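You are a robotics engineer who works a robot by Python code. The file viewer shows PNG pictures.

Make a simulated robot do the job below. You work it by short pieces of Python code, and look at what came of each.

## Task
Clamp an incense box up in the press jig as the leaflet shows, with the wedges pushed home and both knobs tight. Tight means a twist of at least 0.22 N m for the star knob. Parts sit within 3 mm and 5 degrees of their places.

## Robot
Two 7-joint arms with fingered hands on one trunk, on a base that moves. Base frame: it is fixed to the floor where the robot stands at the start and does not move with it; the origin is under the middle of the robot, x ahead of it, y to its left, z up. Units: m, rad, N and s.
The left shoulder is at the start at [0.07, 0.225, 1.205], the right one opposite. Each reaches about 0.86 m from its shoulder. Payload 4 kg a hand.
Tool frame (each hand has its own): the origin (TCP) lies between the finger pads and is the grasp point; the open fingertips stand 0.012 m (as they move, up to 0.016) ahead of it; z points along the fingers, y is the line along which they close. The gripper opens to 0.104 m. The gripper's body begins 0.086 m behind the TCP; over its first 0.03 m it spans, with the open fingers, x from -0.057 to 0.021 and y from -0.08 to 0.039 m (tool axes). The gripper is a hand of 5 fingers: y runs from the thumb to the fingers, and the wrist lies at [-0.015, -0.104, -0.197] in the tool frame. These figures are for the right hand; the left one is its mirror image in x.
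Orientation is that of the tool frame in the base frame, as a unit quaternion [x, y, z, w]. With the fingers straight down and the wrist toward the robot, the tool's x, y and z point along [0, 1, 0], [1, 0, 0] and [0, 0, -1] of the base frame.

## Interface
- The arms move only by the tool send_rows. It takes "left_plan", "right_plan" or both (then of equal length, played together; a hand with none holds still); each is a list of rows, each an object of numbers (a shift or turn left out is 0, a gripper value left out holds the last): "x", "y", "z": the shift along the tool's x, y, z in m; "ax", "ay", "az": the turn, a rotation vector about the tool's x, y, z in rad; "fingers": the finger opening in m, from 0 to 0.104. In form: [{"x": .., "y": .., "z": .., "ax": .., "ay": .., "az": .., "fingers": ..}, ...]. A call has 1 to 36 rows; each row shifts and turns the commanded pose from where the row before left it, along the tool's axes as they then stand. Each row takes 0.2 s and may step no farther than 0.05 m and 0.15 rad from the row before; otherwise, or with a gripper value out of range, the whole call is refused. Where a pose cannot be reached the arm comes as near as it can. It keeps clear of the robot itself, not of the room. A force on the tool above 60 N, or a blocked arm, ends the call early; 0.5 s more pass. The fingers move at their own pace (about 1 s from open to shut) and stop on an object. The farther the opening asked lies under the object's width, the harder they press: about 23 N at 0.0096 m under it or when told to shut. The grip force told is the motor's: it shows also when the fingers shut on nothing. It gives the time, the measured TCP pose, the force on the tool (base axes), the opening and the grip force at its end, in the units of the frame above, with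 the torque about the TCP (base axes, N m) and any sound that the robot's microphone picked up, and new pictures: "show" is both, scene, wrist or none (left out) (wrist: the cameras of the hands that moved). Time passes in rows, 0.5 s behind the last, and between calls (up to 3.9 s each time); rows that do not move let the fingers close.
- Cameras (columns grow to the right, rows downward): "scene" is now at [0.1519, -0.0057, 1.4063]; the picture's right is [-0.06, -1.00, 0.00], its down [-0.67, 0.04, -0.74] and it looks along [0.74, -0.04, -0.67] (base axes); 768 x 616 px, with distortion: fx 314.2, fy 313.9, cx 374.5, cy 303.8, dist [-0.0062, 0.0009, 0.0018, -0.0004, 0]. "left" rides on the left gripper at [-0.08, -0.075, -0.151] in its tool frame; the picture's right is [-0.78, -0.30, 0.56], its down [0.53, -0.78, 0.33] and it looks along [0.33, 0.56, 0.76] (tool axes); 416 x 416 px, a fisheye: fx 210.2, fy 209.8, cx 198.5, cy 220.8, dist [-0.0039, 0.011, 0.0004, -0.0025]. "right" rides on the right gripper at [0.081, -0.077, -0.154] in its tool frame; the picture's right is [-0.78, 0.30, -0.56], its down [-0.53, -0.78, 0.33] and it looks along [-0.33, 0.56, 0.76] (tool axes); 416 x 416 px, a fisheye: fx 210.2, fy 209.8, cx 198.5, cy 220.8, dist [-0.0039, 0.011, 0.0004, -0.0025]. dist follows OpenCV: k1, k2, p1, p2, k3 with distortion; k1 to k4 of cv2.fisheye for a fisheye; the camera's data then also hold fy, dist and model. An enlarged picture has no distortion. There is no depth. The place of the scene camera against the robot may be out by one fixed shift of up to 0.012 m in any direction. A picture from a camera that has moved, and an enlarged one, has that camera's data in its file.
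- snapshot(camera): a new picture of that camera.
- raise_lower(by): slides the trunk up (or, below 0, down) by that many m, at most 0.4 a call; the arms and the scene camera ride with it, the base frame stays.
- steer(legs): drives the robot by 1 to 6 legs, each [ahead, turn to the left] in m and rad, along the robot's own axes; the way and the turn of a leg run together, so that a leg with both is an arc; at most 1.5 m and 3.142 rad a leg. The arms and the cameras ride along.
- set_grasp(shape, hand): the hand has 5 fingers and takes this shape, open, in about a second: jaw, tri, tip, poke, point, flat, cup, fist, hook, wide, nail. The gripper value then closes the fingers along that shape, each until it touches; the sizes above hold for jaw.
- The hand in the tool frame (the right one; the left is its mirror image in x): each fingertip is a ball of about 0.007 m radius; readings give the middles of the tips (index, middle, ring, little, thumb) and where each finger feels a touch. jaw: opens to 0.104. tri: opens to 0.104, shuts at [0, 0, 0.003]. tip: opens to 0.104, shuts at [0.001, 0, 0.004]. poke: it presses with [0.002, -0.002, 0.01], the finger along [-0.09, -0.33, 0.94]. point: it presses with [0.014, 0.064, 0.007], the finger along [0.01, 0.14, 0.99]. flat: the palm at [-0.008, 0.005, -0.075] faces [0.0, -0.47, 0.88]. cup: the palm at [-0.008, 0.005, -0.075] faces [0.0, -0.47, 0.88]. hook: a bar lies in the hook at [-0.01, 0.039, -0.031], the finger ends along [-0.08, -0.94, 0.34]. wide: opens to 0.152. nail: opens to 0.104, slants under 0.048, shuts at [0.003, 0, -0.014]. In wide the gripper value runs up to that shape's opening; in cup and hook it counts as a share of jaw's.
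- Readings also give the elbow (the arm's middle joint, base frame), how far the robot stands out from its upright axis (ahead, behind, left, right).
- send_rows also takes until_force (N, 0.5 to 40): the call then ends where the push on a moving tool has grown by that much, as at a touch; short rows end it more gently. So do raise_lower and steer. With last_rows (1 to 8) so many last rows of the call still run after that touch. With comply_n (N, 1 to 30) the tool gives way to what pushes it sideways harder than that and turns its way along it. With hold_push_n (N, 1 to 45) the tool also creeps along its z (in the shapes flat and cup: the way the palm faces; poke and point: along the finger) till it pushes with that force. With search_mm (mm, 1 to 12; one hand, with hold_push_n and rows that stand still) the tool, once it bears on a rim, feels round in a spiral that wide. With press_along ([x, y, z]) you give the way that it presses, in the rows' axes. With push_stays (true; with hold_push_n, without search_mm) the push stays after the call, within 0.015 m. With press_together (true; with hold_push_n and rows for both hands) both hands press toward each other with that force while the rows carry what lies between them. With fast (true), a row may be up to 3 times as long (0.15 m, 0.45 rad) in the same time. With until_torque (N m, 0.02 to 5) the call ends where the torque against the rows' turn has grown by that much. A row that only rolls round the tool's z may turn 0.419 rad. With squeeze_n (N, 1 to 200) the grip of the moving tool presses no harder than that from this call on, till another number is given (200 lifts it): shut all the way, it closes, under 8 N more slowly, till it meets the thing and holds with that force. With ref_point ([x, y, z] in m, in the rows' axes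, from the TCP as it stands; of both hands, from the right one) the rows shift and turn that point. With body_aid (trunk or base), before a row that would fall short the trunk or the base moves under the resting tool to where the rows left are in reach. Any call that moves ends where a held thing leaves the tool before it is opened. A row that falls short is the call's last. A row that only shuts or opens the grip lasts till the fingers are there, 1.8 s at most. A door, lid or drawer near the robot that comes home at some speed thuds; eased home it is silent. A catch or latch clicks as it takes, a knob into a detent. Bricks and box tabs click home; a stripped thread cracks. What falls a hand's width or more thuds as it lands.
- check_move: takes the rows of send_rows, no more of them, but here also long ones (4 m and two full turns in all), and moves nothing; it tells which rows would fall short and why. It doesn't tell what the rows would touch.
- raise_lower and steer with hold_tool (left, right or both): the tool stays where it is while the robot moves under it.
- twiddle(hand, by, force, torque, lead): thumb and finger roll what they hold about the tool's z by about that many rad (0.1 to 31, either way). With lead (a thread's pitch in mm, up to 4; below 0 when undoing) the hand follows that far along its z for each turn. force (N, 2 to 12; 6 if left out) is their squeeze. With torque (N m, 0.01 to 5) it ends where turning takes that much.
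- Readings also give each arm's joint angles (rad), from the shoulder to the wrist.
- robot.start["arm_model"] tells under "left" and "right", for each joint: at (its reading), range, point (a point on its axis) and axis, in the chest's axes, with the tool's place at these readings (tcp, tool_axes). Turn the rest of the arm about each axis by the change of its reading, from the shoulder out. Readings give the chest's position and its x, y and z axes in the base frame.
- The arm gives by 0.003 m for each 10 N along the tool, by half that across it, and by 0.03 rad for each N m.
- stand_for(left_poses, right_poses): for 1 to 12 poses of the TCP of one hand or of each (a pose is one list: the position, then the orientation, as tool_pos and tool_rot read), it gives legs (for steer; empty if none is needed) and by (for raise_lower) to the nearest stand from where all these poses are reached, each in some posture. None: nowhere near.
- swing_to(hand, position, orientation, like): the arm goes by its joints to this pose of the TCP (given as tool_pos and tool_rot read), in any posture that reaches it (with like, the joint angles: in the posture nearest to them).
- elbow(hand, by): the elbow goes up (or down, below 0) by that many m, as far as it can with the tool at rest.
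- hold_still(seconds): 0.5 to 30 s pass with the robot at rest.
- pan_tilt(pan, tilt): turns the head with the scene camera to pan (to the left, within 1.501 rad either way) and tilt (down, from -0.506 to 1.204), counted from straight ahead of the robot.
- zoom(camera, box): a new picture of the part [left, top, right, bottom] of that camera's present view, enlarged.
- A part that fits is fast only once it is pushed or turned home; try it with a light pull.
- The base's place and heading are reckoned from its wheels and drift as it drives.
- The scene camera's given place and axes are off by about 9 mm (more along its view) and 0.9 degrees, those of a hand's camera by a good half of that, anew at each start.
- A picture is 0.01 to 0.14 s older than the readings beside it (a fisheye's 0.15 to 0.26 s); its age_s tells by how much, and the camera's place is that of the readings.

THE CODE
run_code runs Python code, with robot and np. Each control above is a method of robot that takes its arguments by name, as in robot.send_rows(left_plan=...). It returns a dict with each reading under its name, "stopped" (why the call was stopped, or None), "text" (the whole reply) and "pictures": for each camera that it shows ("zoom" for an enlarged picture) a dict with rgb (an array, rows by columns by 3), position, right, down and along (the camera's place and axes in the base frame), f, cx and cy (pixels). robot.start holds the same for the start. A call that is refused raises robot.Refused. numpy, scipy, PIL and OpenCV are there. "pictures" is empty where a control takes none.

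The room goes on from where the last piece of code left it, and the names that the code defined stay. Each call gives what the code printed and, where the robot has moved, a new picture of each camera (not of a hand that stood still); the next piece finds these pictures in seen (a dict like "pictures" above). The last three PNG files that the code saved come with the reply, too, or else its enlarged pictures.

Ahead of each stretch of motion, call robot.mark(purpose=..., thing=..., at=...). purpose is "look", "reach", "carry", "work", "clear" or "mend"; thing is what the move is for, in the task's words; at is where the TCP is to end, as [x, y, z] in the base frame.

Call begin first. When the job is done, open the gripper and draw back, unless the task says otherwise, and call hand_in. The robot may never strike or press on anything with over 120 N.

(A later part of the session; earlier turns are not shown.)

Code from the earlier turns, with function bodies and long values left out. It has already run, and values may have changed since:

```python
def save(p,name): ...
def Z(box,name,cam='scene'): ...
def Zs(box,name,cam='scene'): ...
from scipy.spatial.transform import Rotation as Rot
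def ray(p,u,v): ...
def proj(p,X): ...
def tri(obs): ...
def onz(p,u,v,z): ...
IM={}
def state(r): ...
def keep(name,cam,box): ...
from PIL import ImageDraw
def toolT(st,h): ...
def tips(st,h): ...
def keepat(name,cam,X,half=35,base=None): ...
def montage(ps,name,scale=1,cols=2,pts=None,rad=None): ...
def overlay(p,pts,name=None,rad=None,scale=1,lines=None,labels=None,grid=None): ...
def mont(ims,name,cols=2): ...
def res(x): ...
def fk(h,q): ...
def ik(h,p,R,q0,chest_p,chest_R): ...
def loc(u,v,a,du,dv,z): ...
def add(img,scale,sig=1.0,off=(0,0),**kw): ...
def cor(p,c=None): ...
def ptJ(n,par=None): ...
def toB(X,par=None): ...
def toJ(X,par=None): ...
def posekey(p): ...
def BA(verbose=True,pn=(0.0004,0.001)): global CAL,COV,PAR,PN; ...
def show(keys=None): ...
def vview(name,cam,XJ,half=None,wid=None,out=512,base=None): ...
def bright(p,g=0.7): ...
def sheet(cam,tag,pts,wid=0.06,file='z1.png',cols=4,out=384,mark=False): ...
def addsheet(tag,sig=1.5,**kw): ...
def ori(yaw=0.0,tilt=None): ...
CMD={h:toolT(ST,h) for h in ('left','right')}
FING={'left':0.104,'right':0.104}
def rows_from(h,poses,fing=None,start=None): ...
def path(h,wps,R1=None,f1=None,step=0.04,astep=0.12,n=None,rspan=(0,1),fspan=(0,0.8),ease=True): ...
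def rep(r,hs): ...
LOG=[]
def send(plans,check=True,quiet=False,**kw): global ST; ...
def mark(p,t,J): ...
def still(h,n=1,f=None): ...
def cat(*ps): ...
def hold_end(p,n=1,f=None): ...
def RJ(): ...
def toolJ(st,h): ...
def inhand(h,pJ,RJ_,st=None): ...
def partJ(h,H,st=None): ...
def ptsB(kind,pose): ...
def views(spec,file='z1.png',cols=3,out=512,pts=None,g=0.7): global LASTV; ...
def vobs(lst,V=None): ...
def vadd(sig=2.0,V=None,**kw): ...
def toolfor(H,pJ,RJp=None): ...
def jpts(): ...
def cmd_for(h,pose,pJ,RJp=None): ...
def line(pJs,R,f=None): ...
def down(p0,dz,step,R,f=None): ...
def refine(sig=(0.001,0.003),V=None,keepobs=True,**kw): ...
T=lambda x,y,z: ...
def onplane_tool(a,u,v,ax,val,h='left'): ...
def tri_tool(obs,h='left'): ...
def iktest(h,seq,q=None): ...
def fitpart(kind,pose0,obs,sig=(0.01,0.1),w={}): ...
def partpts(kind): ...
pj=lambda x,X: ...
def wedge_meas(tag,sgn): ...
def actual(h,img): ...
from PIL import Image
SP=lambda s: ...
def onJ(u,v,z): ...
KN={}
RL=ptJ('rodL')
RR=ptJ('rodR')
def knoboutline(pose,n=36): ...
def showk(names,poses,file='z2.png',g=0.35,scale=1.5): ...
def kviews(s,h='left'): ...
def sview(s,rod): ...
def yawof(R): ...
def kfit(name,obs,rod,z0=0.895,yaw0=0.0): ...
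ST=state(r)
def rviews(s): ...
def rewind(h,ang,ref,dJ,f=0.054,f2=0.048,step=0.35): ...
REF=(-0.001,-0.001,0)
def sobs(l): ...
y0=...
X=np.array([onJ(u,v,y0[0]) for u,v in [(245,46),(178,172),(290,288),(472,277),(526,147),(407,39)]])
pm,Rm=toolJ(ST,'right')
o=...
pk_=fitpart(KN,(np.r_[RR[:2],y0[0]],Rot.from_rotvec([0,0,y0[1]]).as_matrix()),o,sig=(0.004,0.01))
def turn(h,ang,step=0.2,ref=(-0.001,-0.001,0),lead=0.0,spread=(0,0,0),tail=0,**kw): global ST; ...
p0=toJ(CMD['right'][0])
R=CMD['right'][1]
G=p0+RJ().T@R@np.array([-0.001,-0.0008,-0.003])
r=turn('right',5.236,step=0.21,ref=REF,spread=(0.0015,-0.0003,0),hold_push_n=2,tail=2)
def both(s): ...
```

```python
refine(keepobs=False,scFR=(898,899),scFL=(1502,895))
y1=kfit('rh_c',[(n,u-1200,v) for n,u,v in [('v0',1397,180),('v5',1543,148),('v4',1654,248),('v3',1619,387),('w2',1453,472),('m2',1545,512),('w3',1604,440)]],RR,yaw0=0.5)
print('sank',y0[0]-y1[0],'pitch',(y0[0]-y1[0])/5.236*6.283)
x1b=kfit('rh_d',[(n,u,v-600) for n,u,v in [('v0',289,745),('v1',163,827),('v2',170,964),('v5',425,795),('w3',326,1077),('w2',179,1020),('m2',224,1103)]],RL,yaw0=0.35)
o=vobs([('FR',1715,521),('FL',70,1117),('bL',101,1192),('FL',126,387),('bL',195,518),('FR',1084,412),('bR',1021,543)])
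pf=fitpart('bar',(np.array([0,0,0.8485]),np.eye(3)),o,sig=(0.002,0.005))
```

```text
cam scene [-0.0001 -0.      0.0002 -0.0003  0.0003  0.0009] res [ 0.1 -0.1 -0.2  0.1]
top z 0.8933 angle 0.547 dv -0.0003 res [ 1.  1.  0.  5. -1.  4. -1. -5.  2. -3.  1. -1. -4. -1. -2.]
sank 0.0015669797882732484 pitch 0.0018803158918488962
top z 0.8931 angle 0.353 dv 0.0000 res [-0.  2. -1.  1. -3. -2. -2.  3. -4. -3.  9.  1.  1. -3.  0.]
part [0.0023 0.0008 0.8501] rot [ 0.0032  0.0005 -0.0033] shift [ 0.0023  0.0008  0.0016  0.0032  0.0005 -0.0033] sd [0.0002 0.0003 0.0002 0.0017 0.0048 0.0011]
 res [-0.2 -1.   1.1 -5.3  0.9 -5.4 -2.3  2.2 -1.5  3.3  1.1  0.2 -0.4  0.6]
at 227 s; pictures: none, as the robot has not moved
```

```python
mark('work','star knob',RR+[0,0,0.018])
def regrip(h,ang,ref,dJ,sq=9):
    p,R=CMD[h];c=p+R@np.array(ref);n=int(np.ceil(ang/0.35-1e-6));poses=[(p,R)];fing=[0.054]
    for i in range(n):
        poses.append((p,R@Rot.from_rotvec([0,0,-ang*(i+1)/n]).as_matrix()));fing.append(None)
    Rv=ori(yawof(poses[-1][1]));q=(c+RJ()@np.array(dJ)-Rv@np.array(ref),Rv)
    poses+=[q,q,q];fing+=[0.046,None,0.0]
    return send({h:(poses,fing)},squeeze_n=sq)
r=regrip('right',5.236,REF,(-0.0015,0.0003,0.002))
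F=np.array(r['right_contact_force'])
if np.linalg.norm(F)<6 and 0.027<r['right_opening']<0.035:
    try:
        r=turn('right',5.236,step=0.21,ref=REF,spread=(0.0015,-0.0003,0),hold_push_n=2,until_torque=0.14,tail=0)
    except robot.Refused as e: print('refused',e)
both('ri')
```

```text
t 232.9 stopped: None
right J [ 0.0001 -0.1477  0.8944] cmd [ 0.001  -0.1479  0.8937] rotJ [-0.0016 -0.0042  0.5022] err [-0.0005 -0.0044  0.0011]
  F [ 0.2473  0.4784 -0.1   ] T [ 0.01  -0.001 -0.02 ] open 0.0328 grip 8.6 q [1.705, 0.862, -2.187, 2.349, -2.597, 0.913, -1.738] elbow [-0.12 -0.49  1.23]
  tips [[0.0081, 0.0226, 0.0038], [-0.0076, 0.0231, 0.0045], [-0.0252, -0.0071, -0.0606], [-0.0367, -0.0085, -0.0662], [0.0001, -0.0228, 0.003]]
  > right_touch: [[0.0082, 0.0174, 0.0037], [-0.0076, 0.0181, 0.0048], -, -, [0.0006, -0.0183, 0.0024]]
  > right joints allow a turn about the tool's z of: [5.585, -0.524]
t 238.4 stopped: None
right J [-0.0001 -0.1482  0.8921] cmd [-0.0001 -0.1482  0.8921] rotJ [0.0049 0.0045 1.5522] err [-0.  0. -0.]
  F [-0.1219  0.8156  1.9   ] T [0.0337 0.0369 0.03  ] open 0.0328 grip 9.1 q [1.134, 0.965, -1.419, 2.016, -1.506, 0.942, 2.498] elbow [-0.16 -0.51  1.12]
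  tips [[0.009, 0.0223, 0.0037], [-0.0089, 0.0235, 0.0034], [-0.0249, -0.0034, -0.0649], [-0.0374, -0.0054, -0.0693], [0.001, -0.0232, 0.0026]]
  > right_touch: [[0.0074, 0.0183, 0.0037], [-0.0086, 0.018, 0.0032], -, -, [0.001, -0.0181, 0.0024]]
  > right joints allow a turn about the tool's z of: [0.349, -5.76]
at 238 s; pictures: scene, z1.png
```

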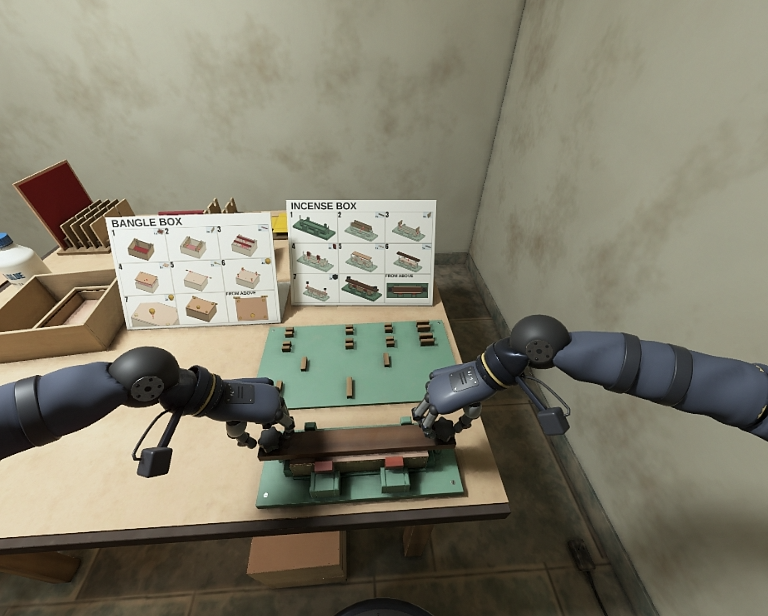

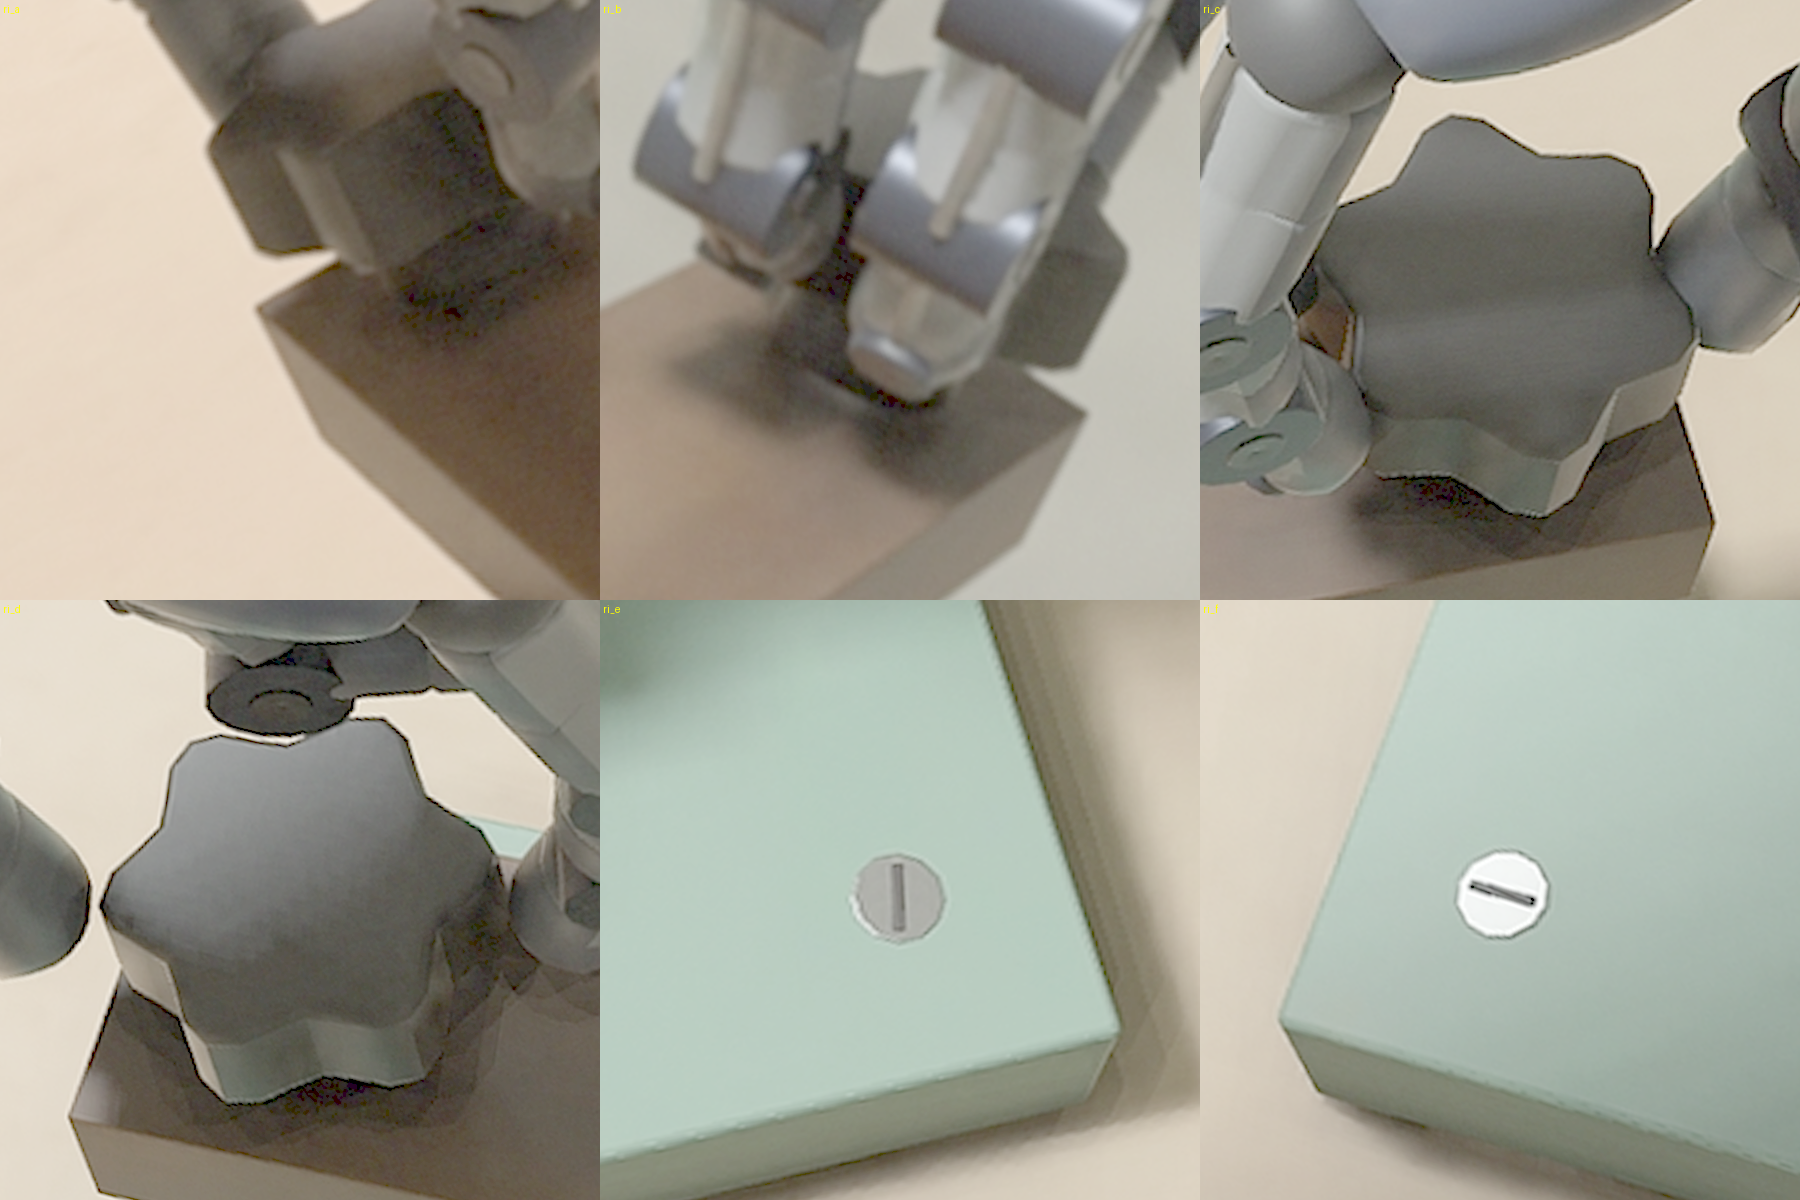

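```python
refine(keepobs=False,scFR=(897,898),scFL=(1503,895))
y2=kfit('ri_c',[(n,u-1200,v) for n,u,v in [('v0',1394,184),('v5',1538,154),('v4',1651,254),('v3',1617,391),('w2',1451,477),('m2',1545,517),('w3',1603,445)]],RR,yaw0=0.5)
# hub length from rc_l
o=[('rc_l',n,u,v-600) for n,u,v in [('v1',330,770),('v2',443,820),('w2',411,905),('m2',476,921),('m0',203,812),('v5',325,672)]]
ph=fitpart(KN,(np.array([-0.0015,-0.150,0.9053]),Rot.from_rotvec([0,0,0.51]).as_matrix()),o,sig=(0.002,0.01))
ims=[]
for a,pose,Hs in (('rc_l',ph,(0.024,)),('rg_l',(np.r_[RR[:2],0.8948],Rot.from_rotvec([0,0,0.52]).as_matrix()),(0.024,))):
    c=cor(IM[a]);im=Image.fromarray((255*(np.asarray(c['rgb'])/255.)**0.35).astype('uint8')).resize((960,960),Image.BICUBIC);d=ImageDraw.Draw(im)
    th=np.arange(24)*np.pi/12
    for X,col in list(zip(knoboutline(pose),((255,0,0),(0,0,255))))+[(pose[0]+np.c_[0.009*np.cos(th),0.009*np.sin(th),-Hs[0]+0*th]@pose[1].T,(0,255,0)),(np.array([(0.0008,0.001,0.8485)+v for v in partpts('bar').values()]),(255,255,0))]:
        for u,v in proj(c,toB(X))*1.6: d.ellipse([u-1.5,v-1.5,u+1.5,v+1.5],outline=col)
    ims.append(im)
mont(ims,'z2.png',2)
```

```text
cam scene [-0.0002 -0.      0.0004 -0.0003  0.0003  0.0006] res [ 0.2 -0.1 -0.3  0. ]
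top z 0.8921 angle 0.553 dv -0.0003 res [ 1.  3.  2.  4. -1.  2. -1. -5.  3. -3. -0. -2. -4. -1. -1.]
part [-0.0009 -0.1511  0.9062] rot [-0.0025 -0.0037  0.5049] shift [ 0.0006 -0.0011  0.0009 -0.0014 -0.0042 -0.0051] sd [0.0005 0.0017 0.0008 0.0093 0.0085 0.009 ]
 res [-0.4 -0.8  2.1 -1.1 -1.4  0.7  0.3  0.5  0.4  1.3 -1.  -0.5]
at 238 s; pictures: z2.png
```

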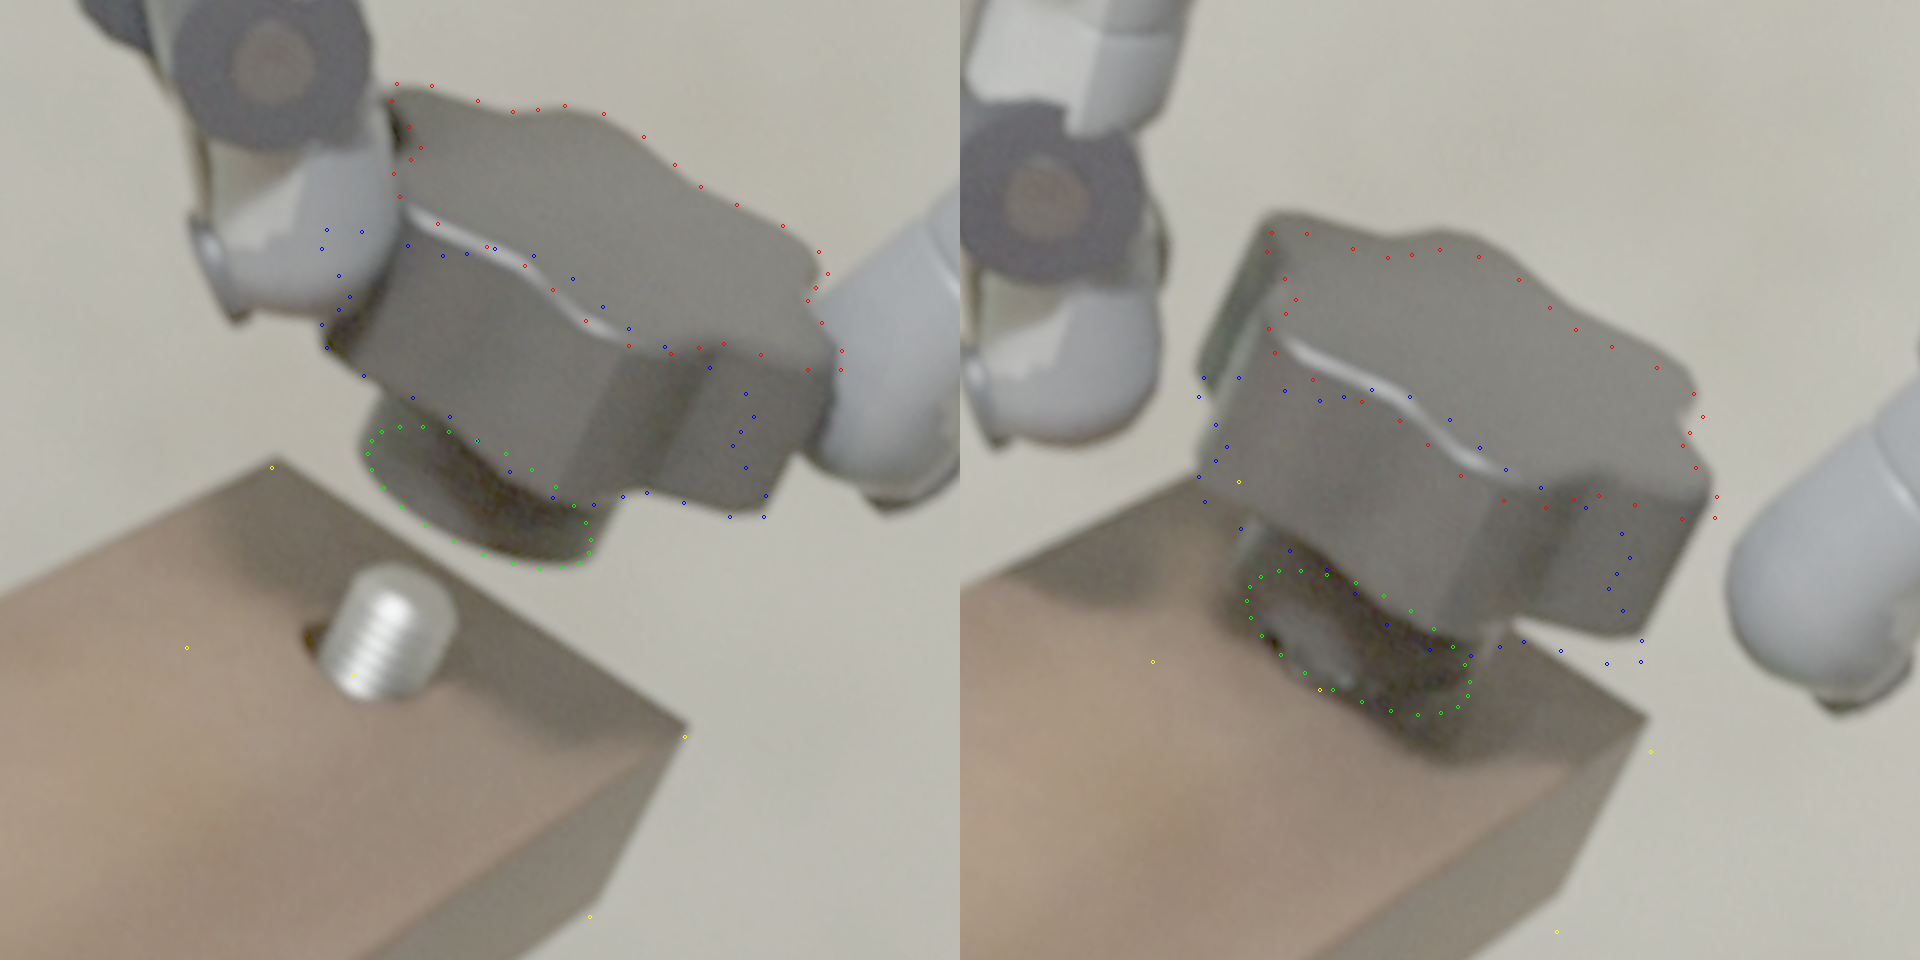

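```python
mark('work','star knob',RL+[0,0,0.018])
r=robot.set_grasp(shape='tri',hand='left');ST=state(r);FING['left']=0.104;CMD['left']=toolT(r,'left')
REFL=(-0.002,-0.0013,0)
p,R=CMD['left'];ya=yawof(R);yb=0.353;n=5
poses=[(p,R@Rot.from_rotvec([0,0,-(yb-ya)*(i+1)/n]).as_matrix()) for i in range(n)]
Rn=ori(yb);q=(toB(np.r_[RL[:2],0.8915])-Rn@np.array(REFL),Rn)
r=send({'left':(poses+[q,q],[0.095,0.08,0.065,0.056,0.05,0.046,None])})
pm,Rm=toolJ(ST,'left')
views([('la_l','left',pm+[0,0,-0.008],0.075),('la_r','right',RL+[0,0,0.01],0.09),('la_s','scene',RL+[0,0,0.016],0.09)],'z1.png',out=600,pts=tips(ST,'left')[[0,1,4]],g=0.4)
for a in LASTV[0]: IM[a]['pk']=posekey(IM[a])
```

```text
t 241.7 stopped: None
left J [0.0017 0.1523 0.8915] cmd [0.0005 0.1505 0.8915] rotJ [0.0015 0.0014 0.3526] err [ 0.0012  0.0016 -0.0004]
  F [0.2859 0.8765 0.2   ] T [-0.0337 -0.0369 -0.02  ] open 0.0458 grip 0.0 q [0.834, 0.833, -1.264, 2.377, 0.396, -1.819, 1.644] elbow [-0.16  0.43  1.05]
  tips [[-0.0097, 0.0305, 0.0053], [0.0097, 0.0304, 0.0046], [0.0257, -0.0074, -0.0547], [0.0362, -0.0081, -0.0622], [-0.0001, -0.0299, 0.0039]]
  > right_touch: [[0.0084, 0.018, 0.0045], [-0.0088, 0.0179, 0.003], -, -, [0.0007, -0.0183, 0.0031]]
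  > left joints allow a turn about the tool's z of: [4.712, -1.047]
at 242 s; pictures: scene, left, z1.png
```

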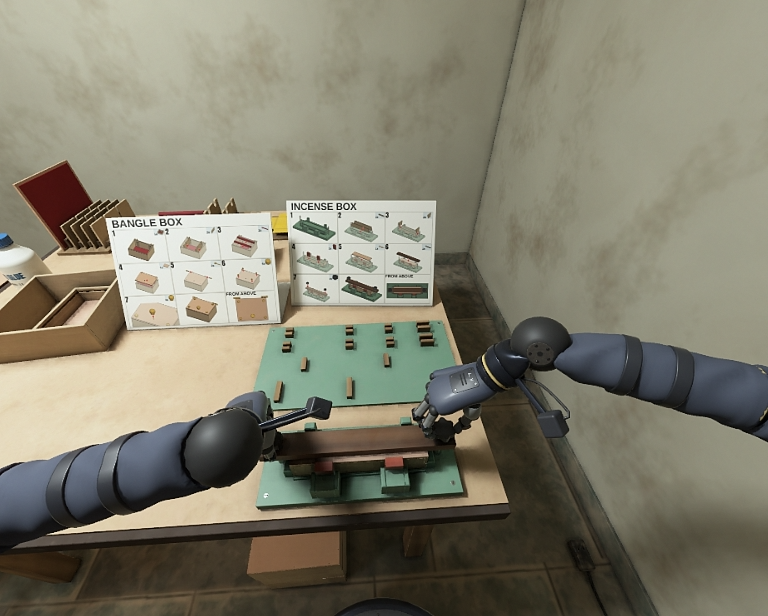

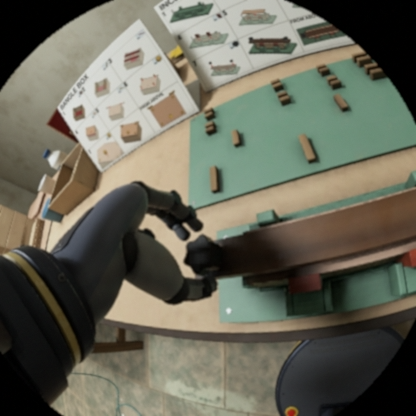

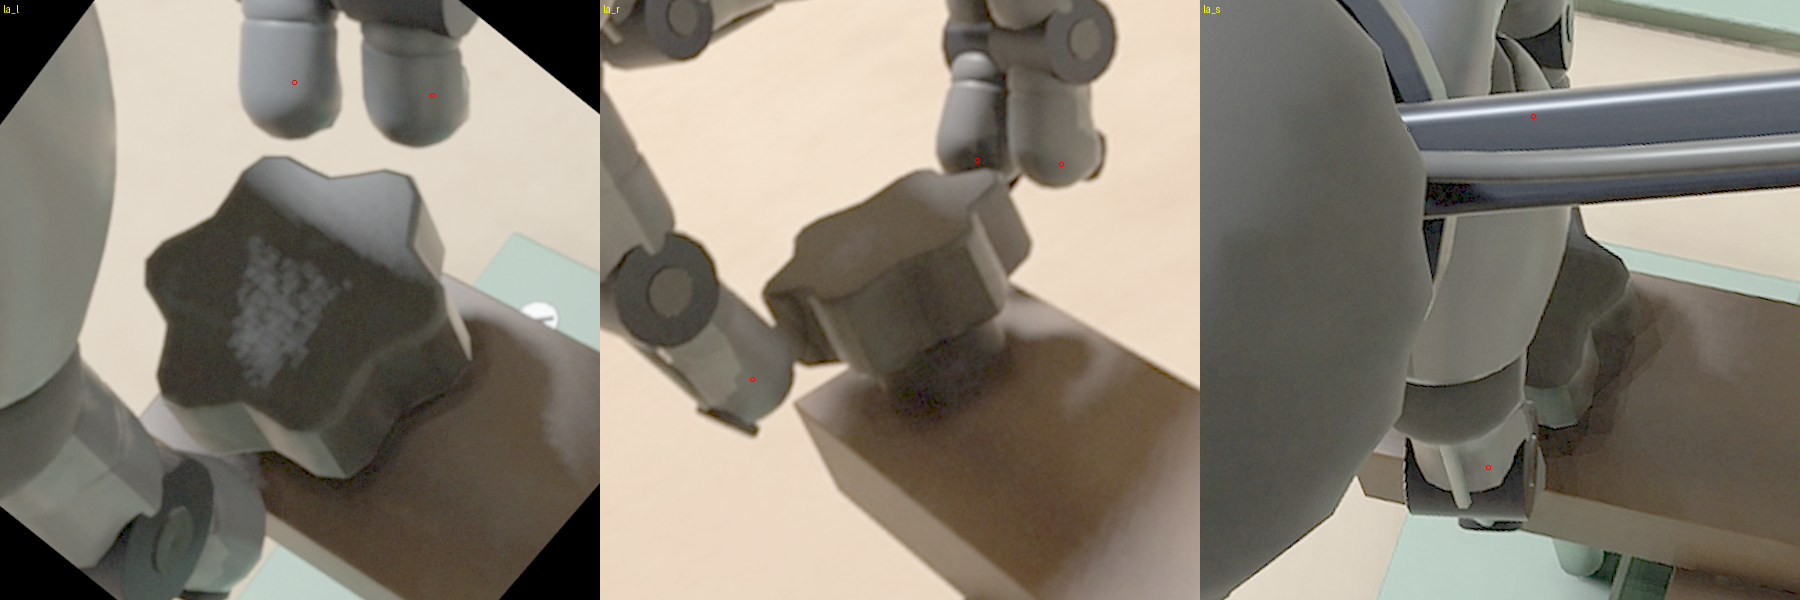

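```python
p0=toJ(CMD['left'][0]);R=CMD['left'][1]
G=p0+[-0.0005,-0.0008,-0.0012]
r=send({'left':cat(line([G],R,0.042),line([G],R,0.0))},squeeze_n=9)
F=RJ().T@np.array(r['left_contact_force'])
if np.linalg.norm(F)<6 and 0.027<r['left_opening']<0.036:
    r=turn('left',4.189,step=0.21,ref=REFL,spread=(0.002,0,0),hold_push_n=2,until_torque=0.14)
both('lb')
```

```text
t 243.4 stopped: None
left J [0.0026 0.1512 0.89  ] cmd [0.     0.1497 0.8903] rotJ [0.003  0.0027 0.3526] err [ 0.0024  0.0032 -0.0004]
  F [ 1.5061  2.0644 -0.5   ] T [0.   0.   0.03] open 0.0307 grip 9.3 q [0.831, 0.831, -1.265, 2.374, 0.391, -1.819, 1.644] elbow [-0.16  0.43  1.05]
  tips [[-0.0092, 0.0213, 0.0038], [0.0087, 0.0209, 0.004], [0.0248, -0.0069, -0.0605], [0.0362, -0.0081, -0.0659], [0.0001, -0.0248, 0.0027]]
  > left_touch: [[-0.0083, 0.0162, 0.0034], [0.0057, 0.0158, 0.0036], -, -, [-0.0008, -0.0188, 0.0033]]
  > right_touch: [[0.0075, 0.0174, 0.0038], [-0.0087, 0.0175, 0.0023], -, -, [0.0005, -0.018, 0.0029]]
  > left joints allow a turn about the tool's z of: [4.712, -1.047]
t 247.9 stopped: None
left J [-0.0012  0.1469  0.8897] cmd [-0.0012  0.1469  0.8897] rotJ [0.     0.     2.4435] err [ 0.  0. -0.]
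  F [-5.1248 -3.1203  2.3   ] T [0.0218 0.018  0.    ] open 0.0308 grip 9.0 q [1.279, 0.529, -1.56, 1.717, 1.634, -2.035, -2.574] elbow [-0.06  0.35  1.12]
  tips [[-0.008, 0.0207, 0.0038], [0.0087, 0.0209, 0.004], [0.0245, -0.0035, -0.0663], [0.037, -0.0057, -0.071], [-0.0008, -0.0243, 0.0031]]
  > left_touch: [[-0.0078, 0.0152, 0.0034], [0.0064, 0.017, 0.004], -, -, [0.0001, -0.019, 0.0033]]
  > right_touch: [[0.0085, 0.0176, 0.0032], [-0.0091, 0.0179, 0.0044], -, -, [-0.0001, -0.0173, 0.0029]]
  > left joints allow a turn about the tool's z of: [0.524, -5.236]
at 248 s; pictures: scene, left, z1.png
```

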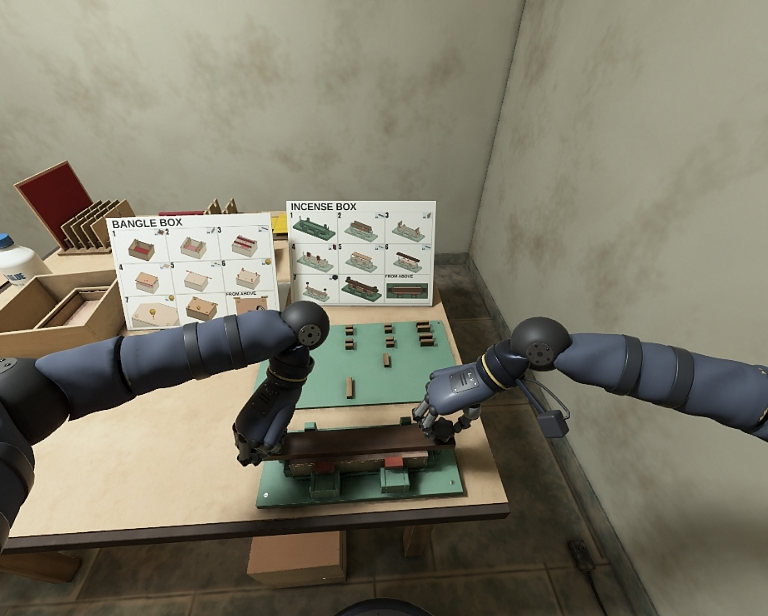

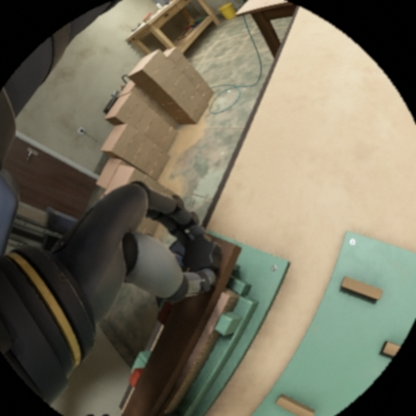

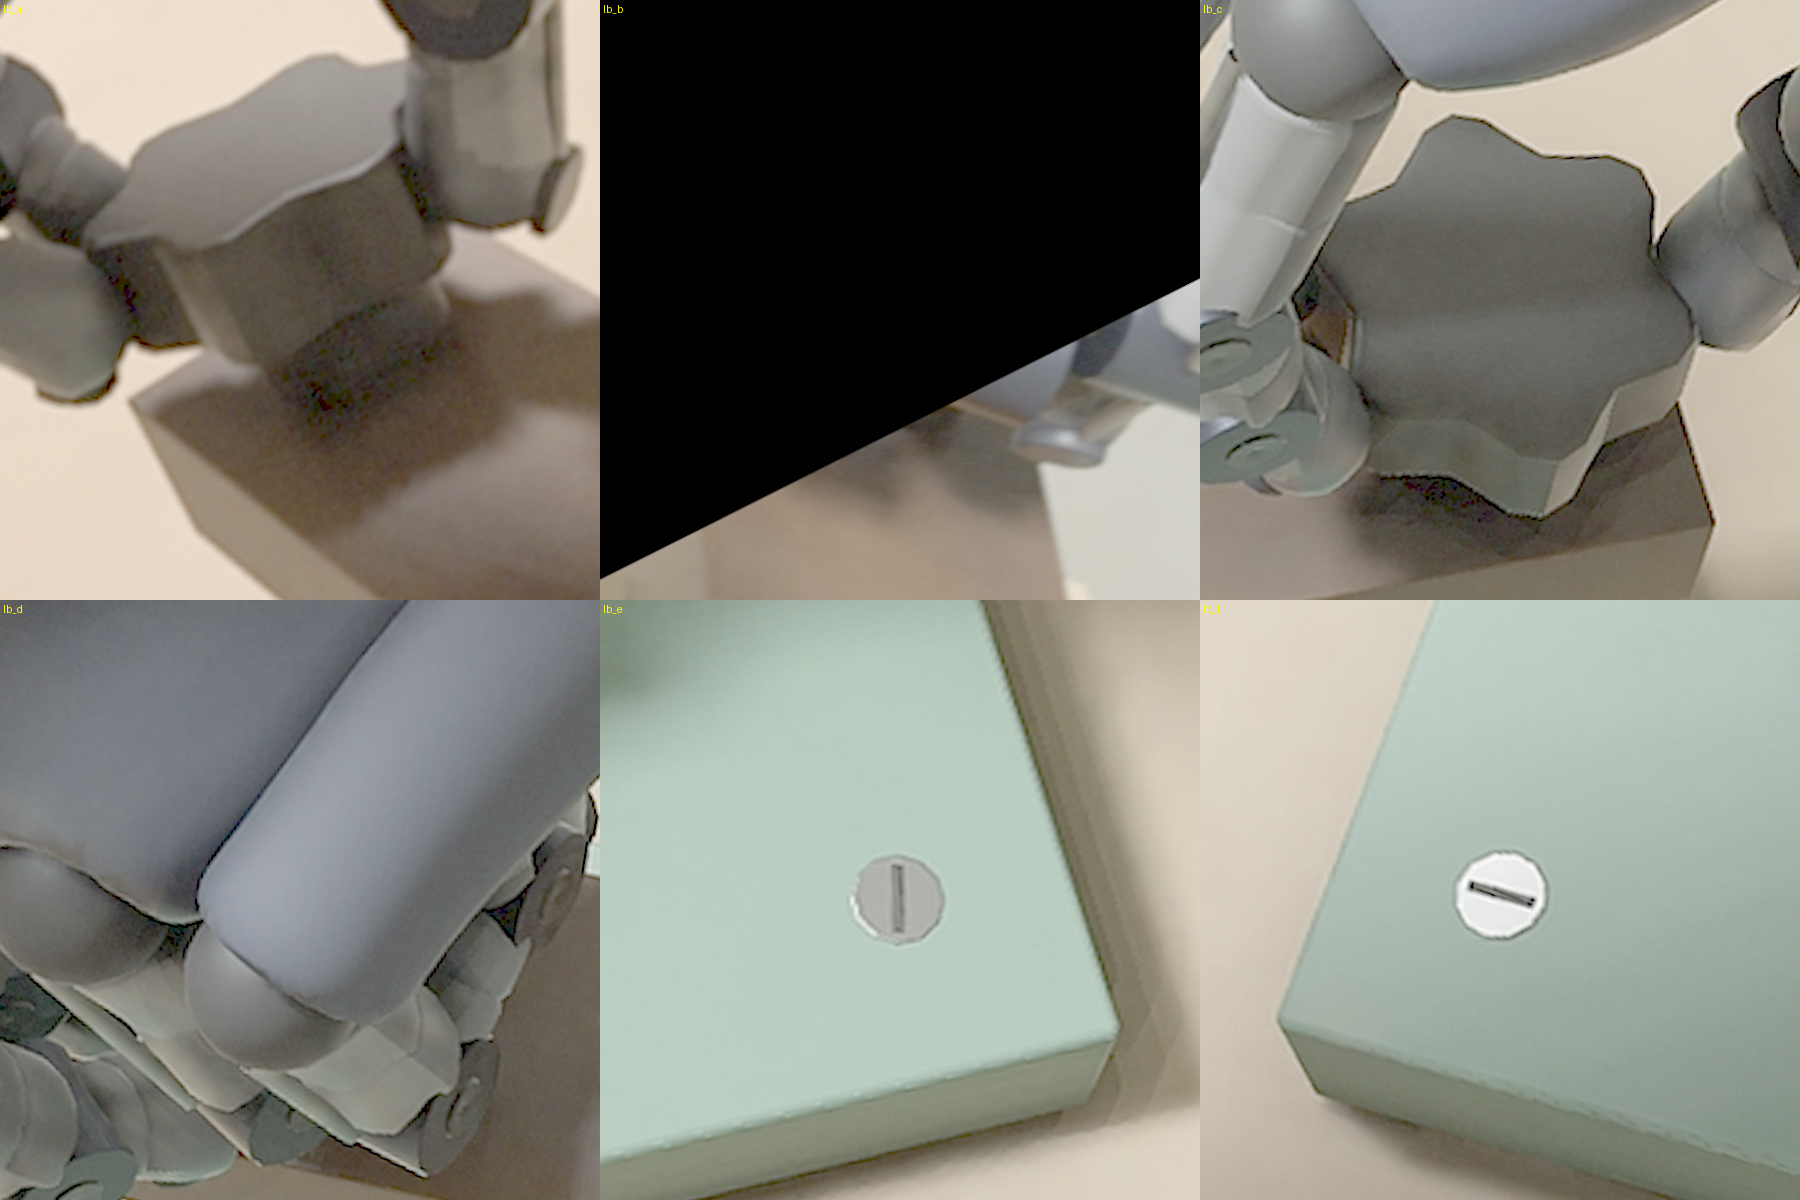

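```python
r=regrip('left',4.189,REFL,(-0.0015,0.0007,0.0008))
F=RJ().T@np.array(r['left_contact_force'])
if np.linalg.norm(F)<6 and 0.027<r['left_opening']<0.036:
    r=turn('left',4.189,step=0.175,ref=REFL,spread=(-0.0002,-0.0017,0),hold_push_n=2,until_torque=0.12)
def both(s):
    views([(s+'_a','right',RL+[0,0,0.003],0.06),(s+'_c','scene',RR+[0,0,0.016],0.06),(s+'_g','scene',(0,0,0.85),0.4)],'z1.png',out=600,pts=None,g=0.35)
    for a in LASTV[0]: IM[a]['pk']=posekey(IM[a])
both('lc')
```

```text
t 254.2 stopped: None
left J [0.0006 0.1512 0.8886] cmd [0.0001 0.1507 0.8905] rotJ [-0.0031 -0.0055  0.3526] err [-0.0021 -0.006   0.0032]
  F [-0.1123  0.9151 -0.8   ] T [-0.0029 -0.0299  0.01  ] open 0.0314 grip 6.4 q [1.033, 0.864, -1.487, 2.375, 0.459, -1.749, 1.78] elbow [-0.15  0.44  1.09]
  tips [[-0.0087, 0.0212, 0.004], [0.0087, 0.0209, 0.004], [0.0253, -0.0072, -0.0556], [0.036, -0.0078, -0.0629], [0.0002, -0.0264, 0.0028]]
  > left_touch: [[-0.0093, 0.0165, 0.0039], [0.0068, 0.0163, 0.0047], -, -, [0.0005, -0.0199, 0.0026]]
  > right_touch: [[0.0078, 0.0185, 0.0045], [-0.0097, 0.0173, 0.0044], -, -, [-0.0005, -0.018, 0.0032]]
  > left joints allow a turn about the tool's z of: [4.712, -1.047]
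t 259.4 stopped: None
left J [-0.0031  0.1464  0.888 ] cmd [-0.0031  0.1464  0.888 ] rotJ [ 0.0052 -0.0058  2.448 ] err [-0.  0. -0.]
  F [-3.182  -0.6964  2.5   ] T [ 0.0478 -0.0247  0.    ] open 0.0296 grip 9.1 q [1.339, 0.522, -1.641, 1.714, 1.681, -1.983, -2.571] elbow [-0.05  0.35  1.14]
  tips [[-0.0087, 0.0212, 0.004], [0.0098, 0.0203, 0.004], [0.0245, -0.0039, -0.0643], [0.0372, -0.0049, -0.0713], [-0.0005, -0.0248, 0.0037]]
  > left_touch: [[-0.0086, 0.0156, 0.0039], [0.0058, 0.0161, 0.0037], -, -, [-0.0005, -0.0199, 0.0035]]
  > right_touch: [[0.0067, 0.0181, 0.004], [-0.0086, 0.0183, 0.0035], -, -, [0.0002, -0.0184, 0.0028]]
  > left joints allow a turn about the tool's z of: [0.524, -5.236]
at 259 s; pictures: scene, z1.png
```

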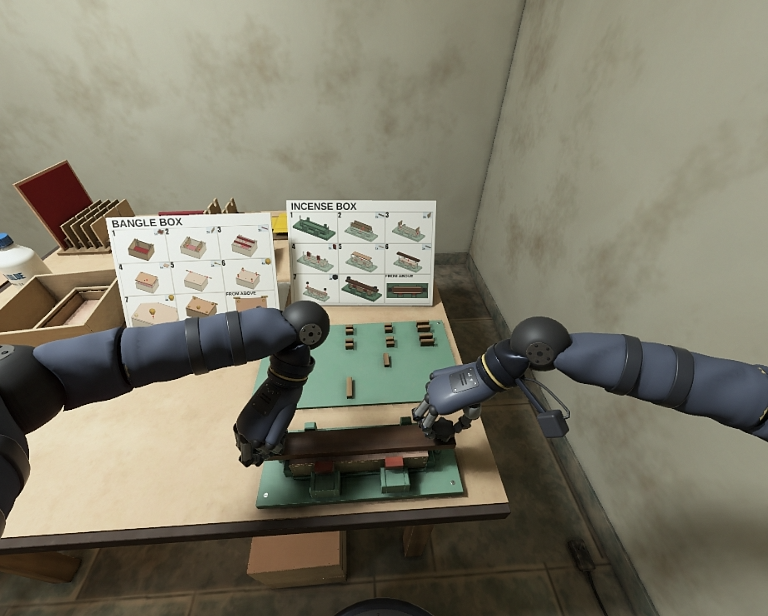

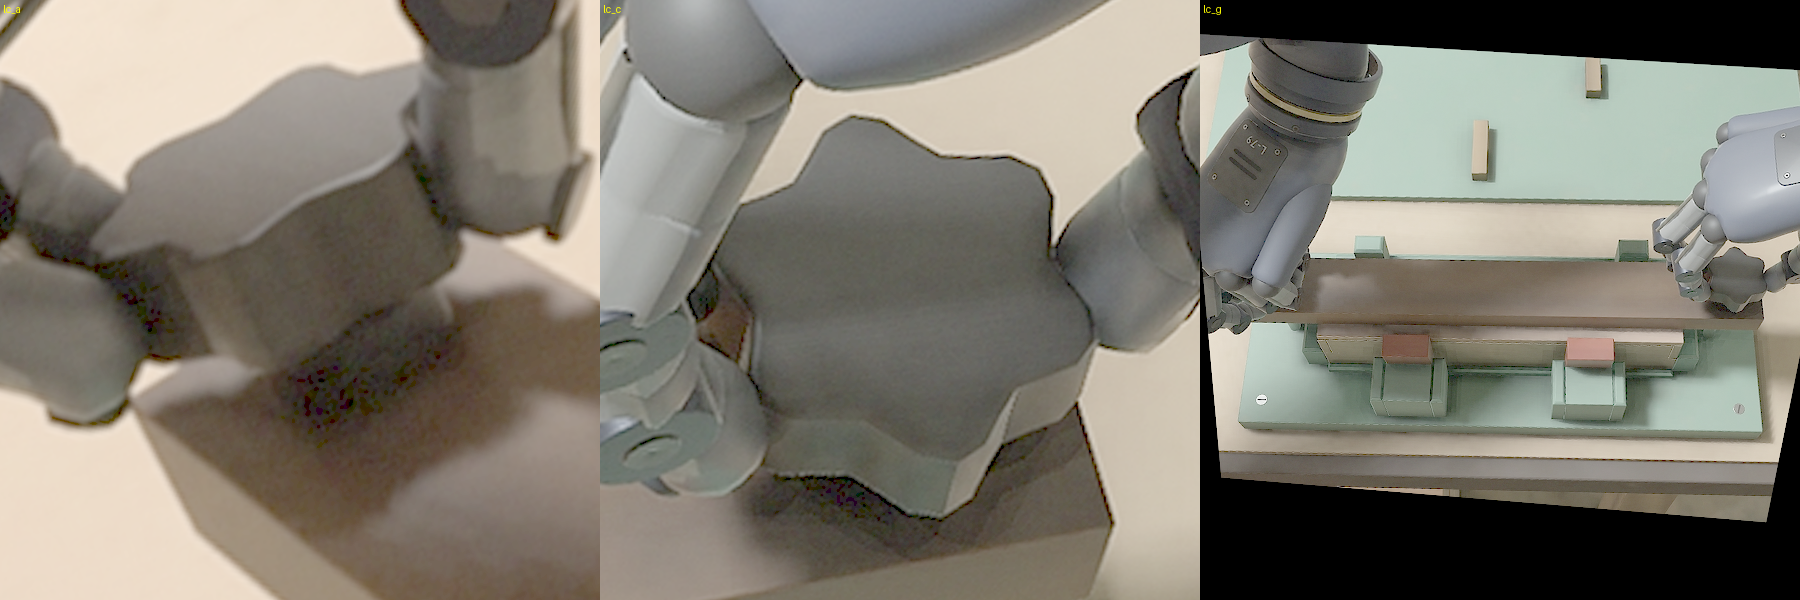

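```python
mark('work','star knob',RR+[0,0,0.016])
r=regrip('right',5.236,REF,(-0.0012,0.0003,0.001),sq=14)
F=np.array(r['right_contact_force'])
if np.linalg.norm(F)<6 and 0.027<r['right_opening']<0.036:
    r=turn('right',5.236,step=0.15,ref=REF,spread=(0.0015,-0.0003,0),hold_push_n=2,until_torque=0.12)
both('rj')
```

```text
t 265.3 stopped: None
right J [ 0.0003 -0.1485  0.8924] cmd [ 0.0001 -0.1476  0.8931] rotJ [-0.0015 -0.0014  0.4977] err [-0.0011 -0.0017 -0.0074]
  F [ 0.3082  0.0706 -0.7   ] T [ 0.0189 -0.0119 -0.01  ] open 0.033 grip 14.1 q [1.724, 0.857, -2.208, 2.346, -2.599, 0.901, -1.723] elbow [-0.12 -0.49  1.23]
  tips [[0.0091, 0.0225, 0.0038], [-0.009, 0.0224, 0.0038], [-0.0251, -0.0071, -0.0568], [-0.0357, -0.008, -0.0635], [0.0, -0.0242, 0.0015]]
  > left_touch: [[-0.0083, 0.0166, 0.005], [0.0051, 0.0165, 0.0034], -, -, [0.0002, -0.0187, 0.0031]]
  > right_touch: [[0.0078, 0.0181, 0.0041], [-0.0079, 0.0177, 0.004], -, -, [0.0005, -0.0183, 0.0019]]
  > right joints allow a turn about the tool's z of: [5.585, -0.524]
t 272.8 stopped: None
right J [ 0.0007 -0.1486  0.8895] cmd [ 0.0007 -0.1486  0.8895] rotJ [ 0.0031 -0.0002  1.5502] err [-0. -0. -0.]
  F [ 2.9058 -0.0806  2.7   ] T [ 0.0071 -0.0308  0.05  ] open 0.0302 grip 14.1 q [1.127, 0.965, -1.41, 2.018, -1.513, 0.944, 2.501] elbow [-0.16 -0.51  1.12]
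  tips [[0.0093, 0.0219, 0.0043], [-0.009, 0.0224, 0.0038], [-0.0263, -0.0041, -0.0655], [-0.0362, -0.0049, -0.0698], [0.0011, -0.0233, 0.0031]]
  > left_touch: [[-0.0086, 0.0165, 0.0042], [0.005, 0.0171, 0.0037], -, -, [-0.0005, -0.0191, 0.0024]]
  > right_touch: [[0.0081, 0.0183, 0.0044], [-0.0091, 0.0182, 0.0042], -, -, [0.0007, -0.0185, 0.0029]]
  > right joints allow a turn about the tool's z of: [0.349, -5.76]
at 273 s; pictures: scene, z1.png
```

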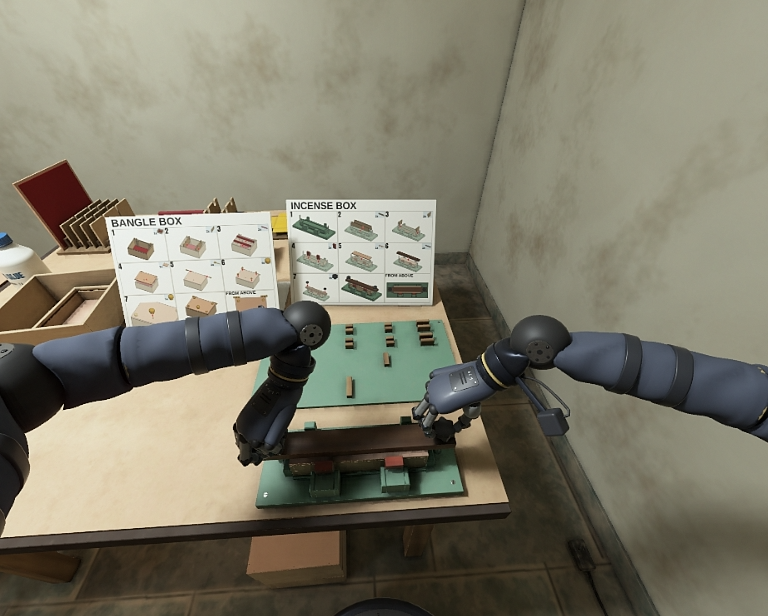

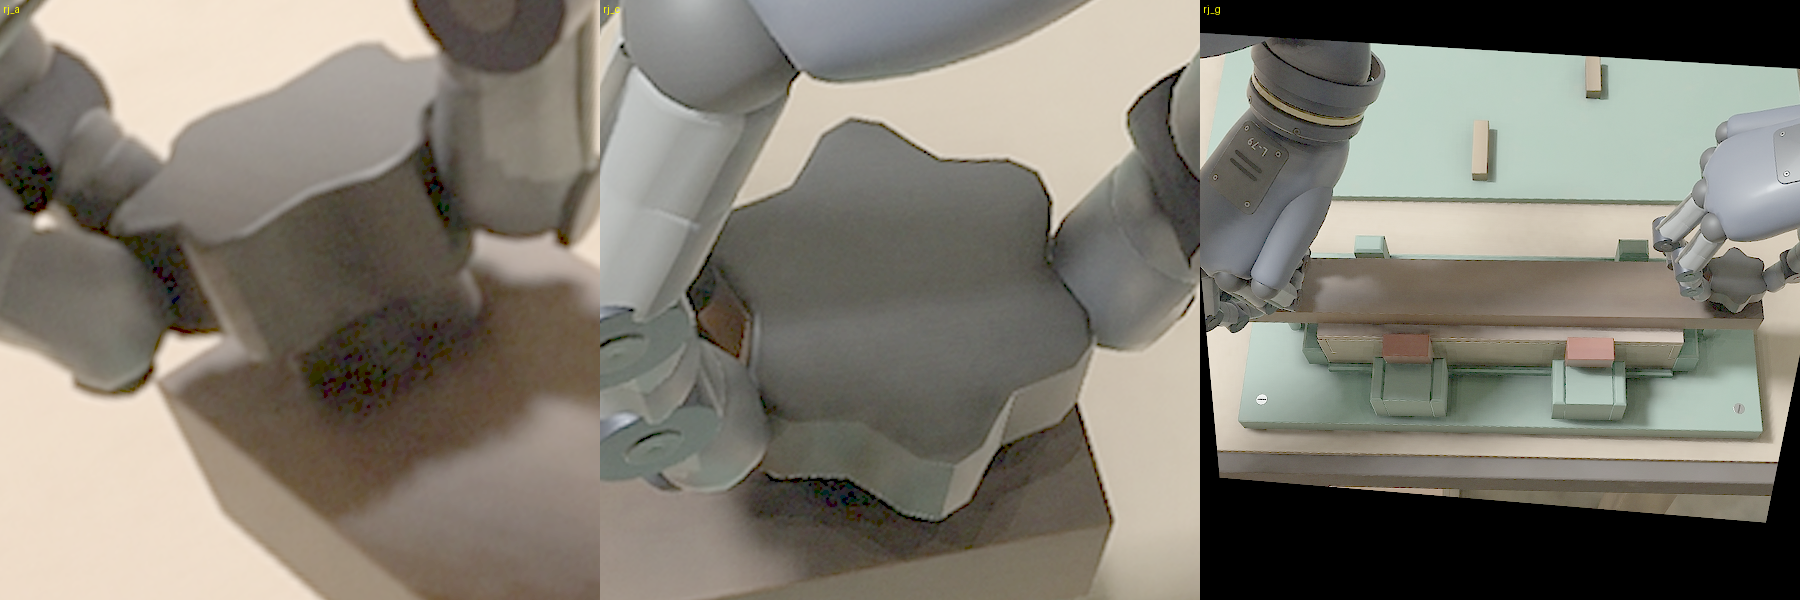

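```python
mark('work','star knob',RL+[0,0,0.016])
r=regrip('left',4.189,REFL,(0.0,0.0015,0.0012),sq=14)
F=RJ().T@np.array(r['left_contact_force'])
if np.linalg.norm(F)<6 and 0.027<r['left_opening']<0.037:
    r=turn('left',4.189,step=0.12,ref=REFL,spread=(-0.001,-0.0017,0),hold_push_n=2,until_torque=0.12)
    print(yawof(toolT(ST,'left')[1]))
both('ld')
```

```text
t 279.5 stopped: None
left J [0.0027 0.1508 0.8883] cmd [-0.0003  0.151   0.8892] rotJ [0.0001 0.0028 0.3481] err [-0.0004  0.0028 -0.0057]
  F [-0.4977  0.0482 -0.5   ] T [-0.0189  0.0119  0.06  ] open 0.0316 grip 9.6 q [1.143, 0.862, -1.597, 2.377, 0.506, -1.723, 1.843] elbow [-0.13  0.44  1.11]
  tips [[-0.0089, 0.0211, 0.0038], [0.0077, 0.021, 0.0042], [0.025, -0.0065, -0.0601], [0.0361, -0.0074, -0.0654], [0.0, -0.025, 0.0023]]
  > left_touch: [[-0.008, 0.0157, 0.0042], [0.0066, 0.0172, 0.0035], -, -, [-0.0009, -0.0192, 0.0029]]
  > right_touch: [[0.0071, 0.0168, 0.0038], [-0.009, 0.0178, 0.0027], -, -, [0.0001, -0.018, 0.0022]]
  > left joints allow a turn about the tool's z of: [4.712, -1.047]
t 286.9 stopped: None
left J [-0.0025  0.1455  0.8875] cmd [-0.0025  0.1455  0.8875] rotJ [0.0004 0.0074 2.448 ] err [-0.  0.  0.]
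  F [1.079  1.8043 0.4   ] T [ 0.0388 -0.0138  0.09  ] open 0.0299 grip 14.1 q [1.389, 0.525, -1.696, 1.724, 1.717, -1.932, -2.574] elbow [-0.05  0.35  1.15]
  tips [[-0.008, 0.0212, 0.0039], [0.0085, 0.0198, 0.0028], [0.0248, -0.0034, -0.0659], [0.0371, -0.005, -0.0704], [-0.0009, -0.024, 0.0027]]
  > left_touch: [[-0.0079, 0.0175, 0.0045], [0.0056, 0.0158, 0.0029], -, -, [-0.0006, -0.0192, 0.0036]]
  > right_touch: [[0.0065, 0.0168, 0.004], [-0.0089, 0.018, 0.0036], -, -, [-0.0005, -0.0177, 0.0032]]
  > left joints allow a turn about the tool's z of: [0.524, -5.236]
2.4480057508316357
at 287 s; pictures: scene, z1.png
```

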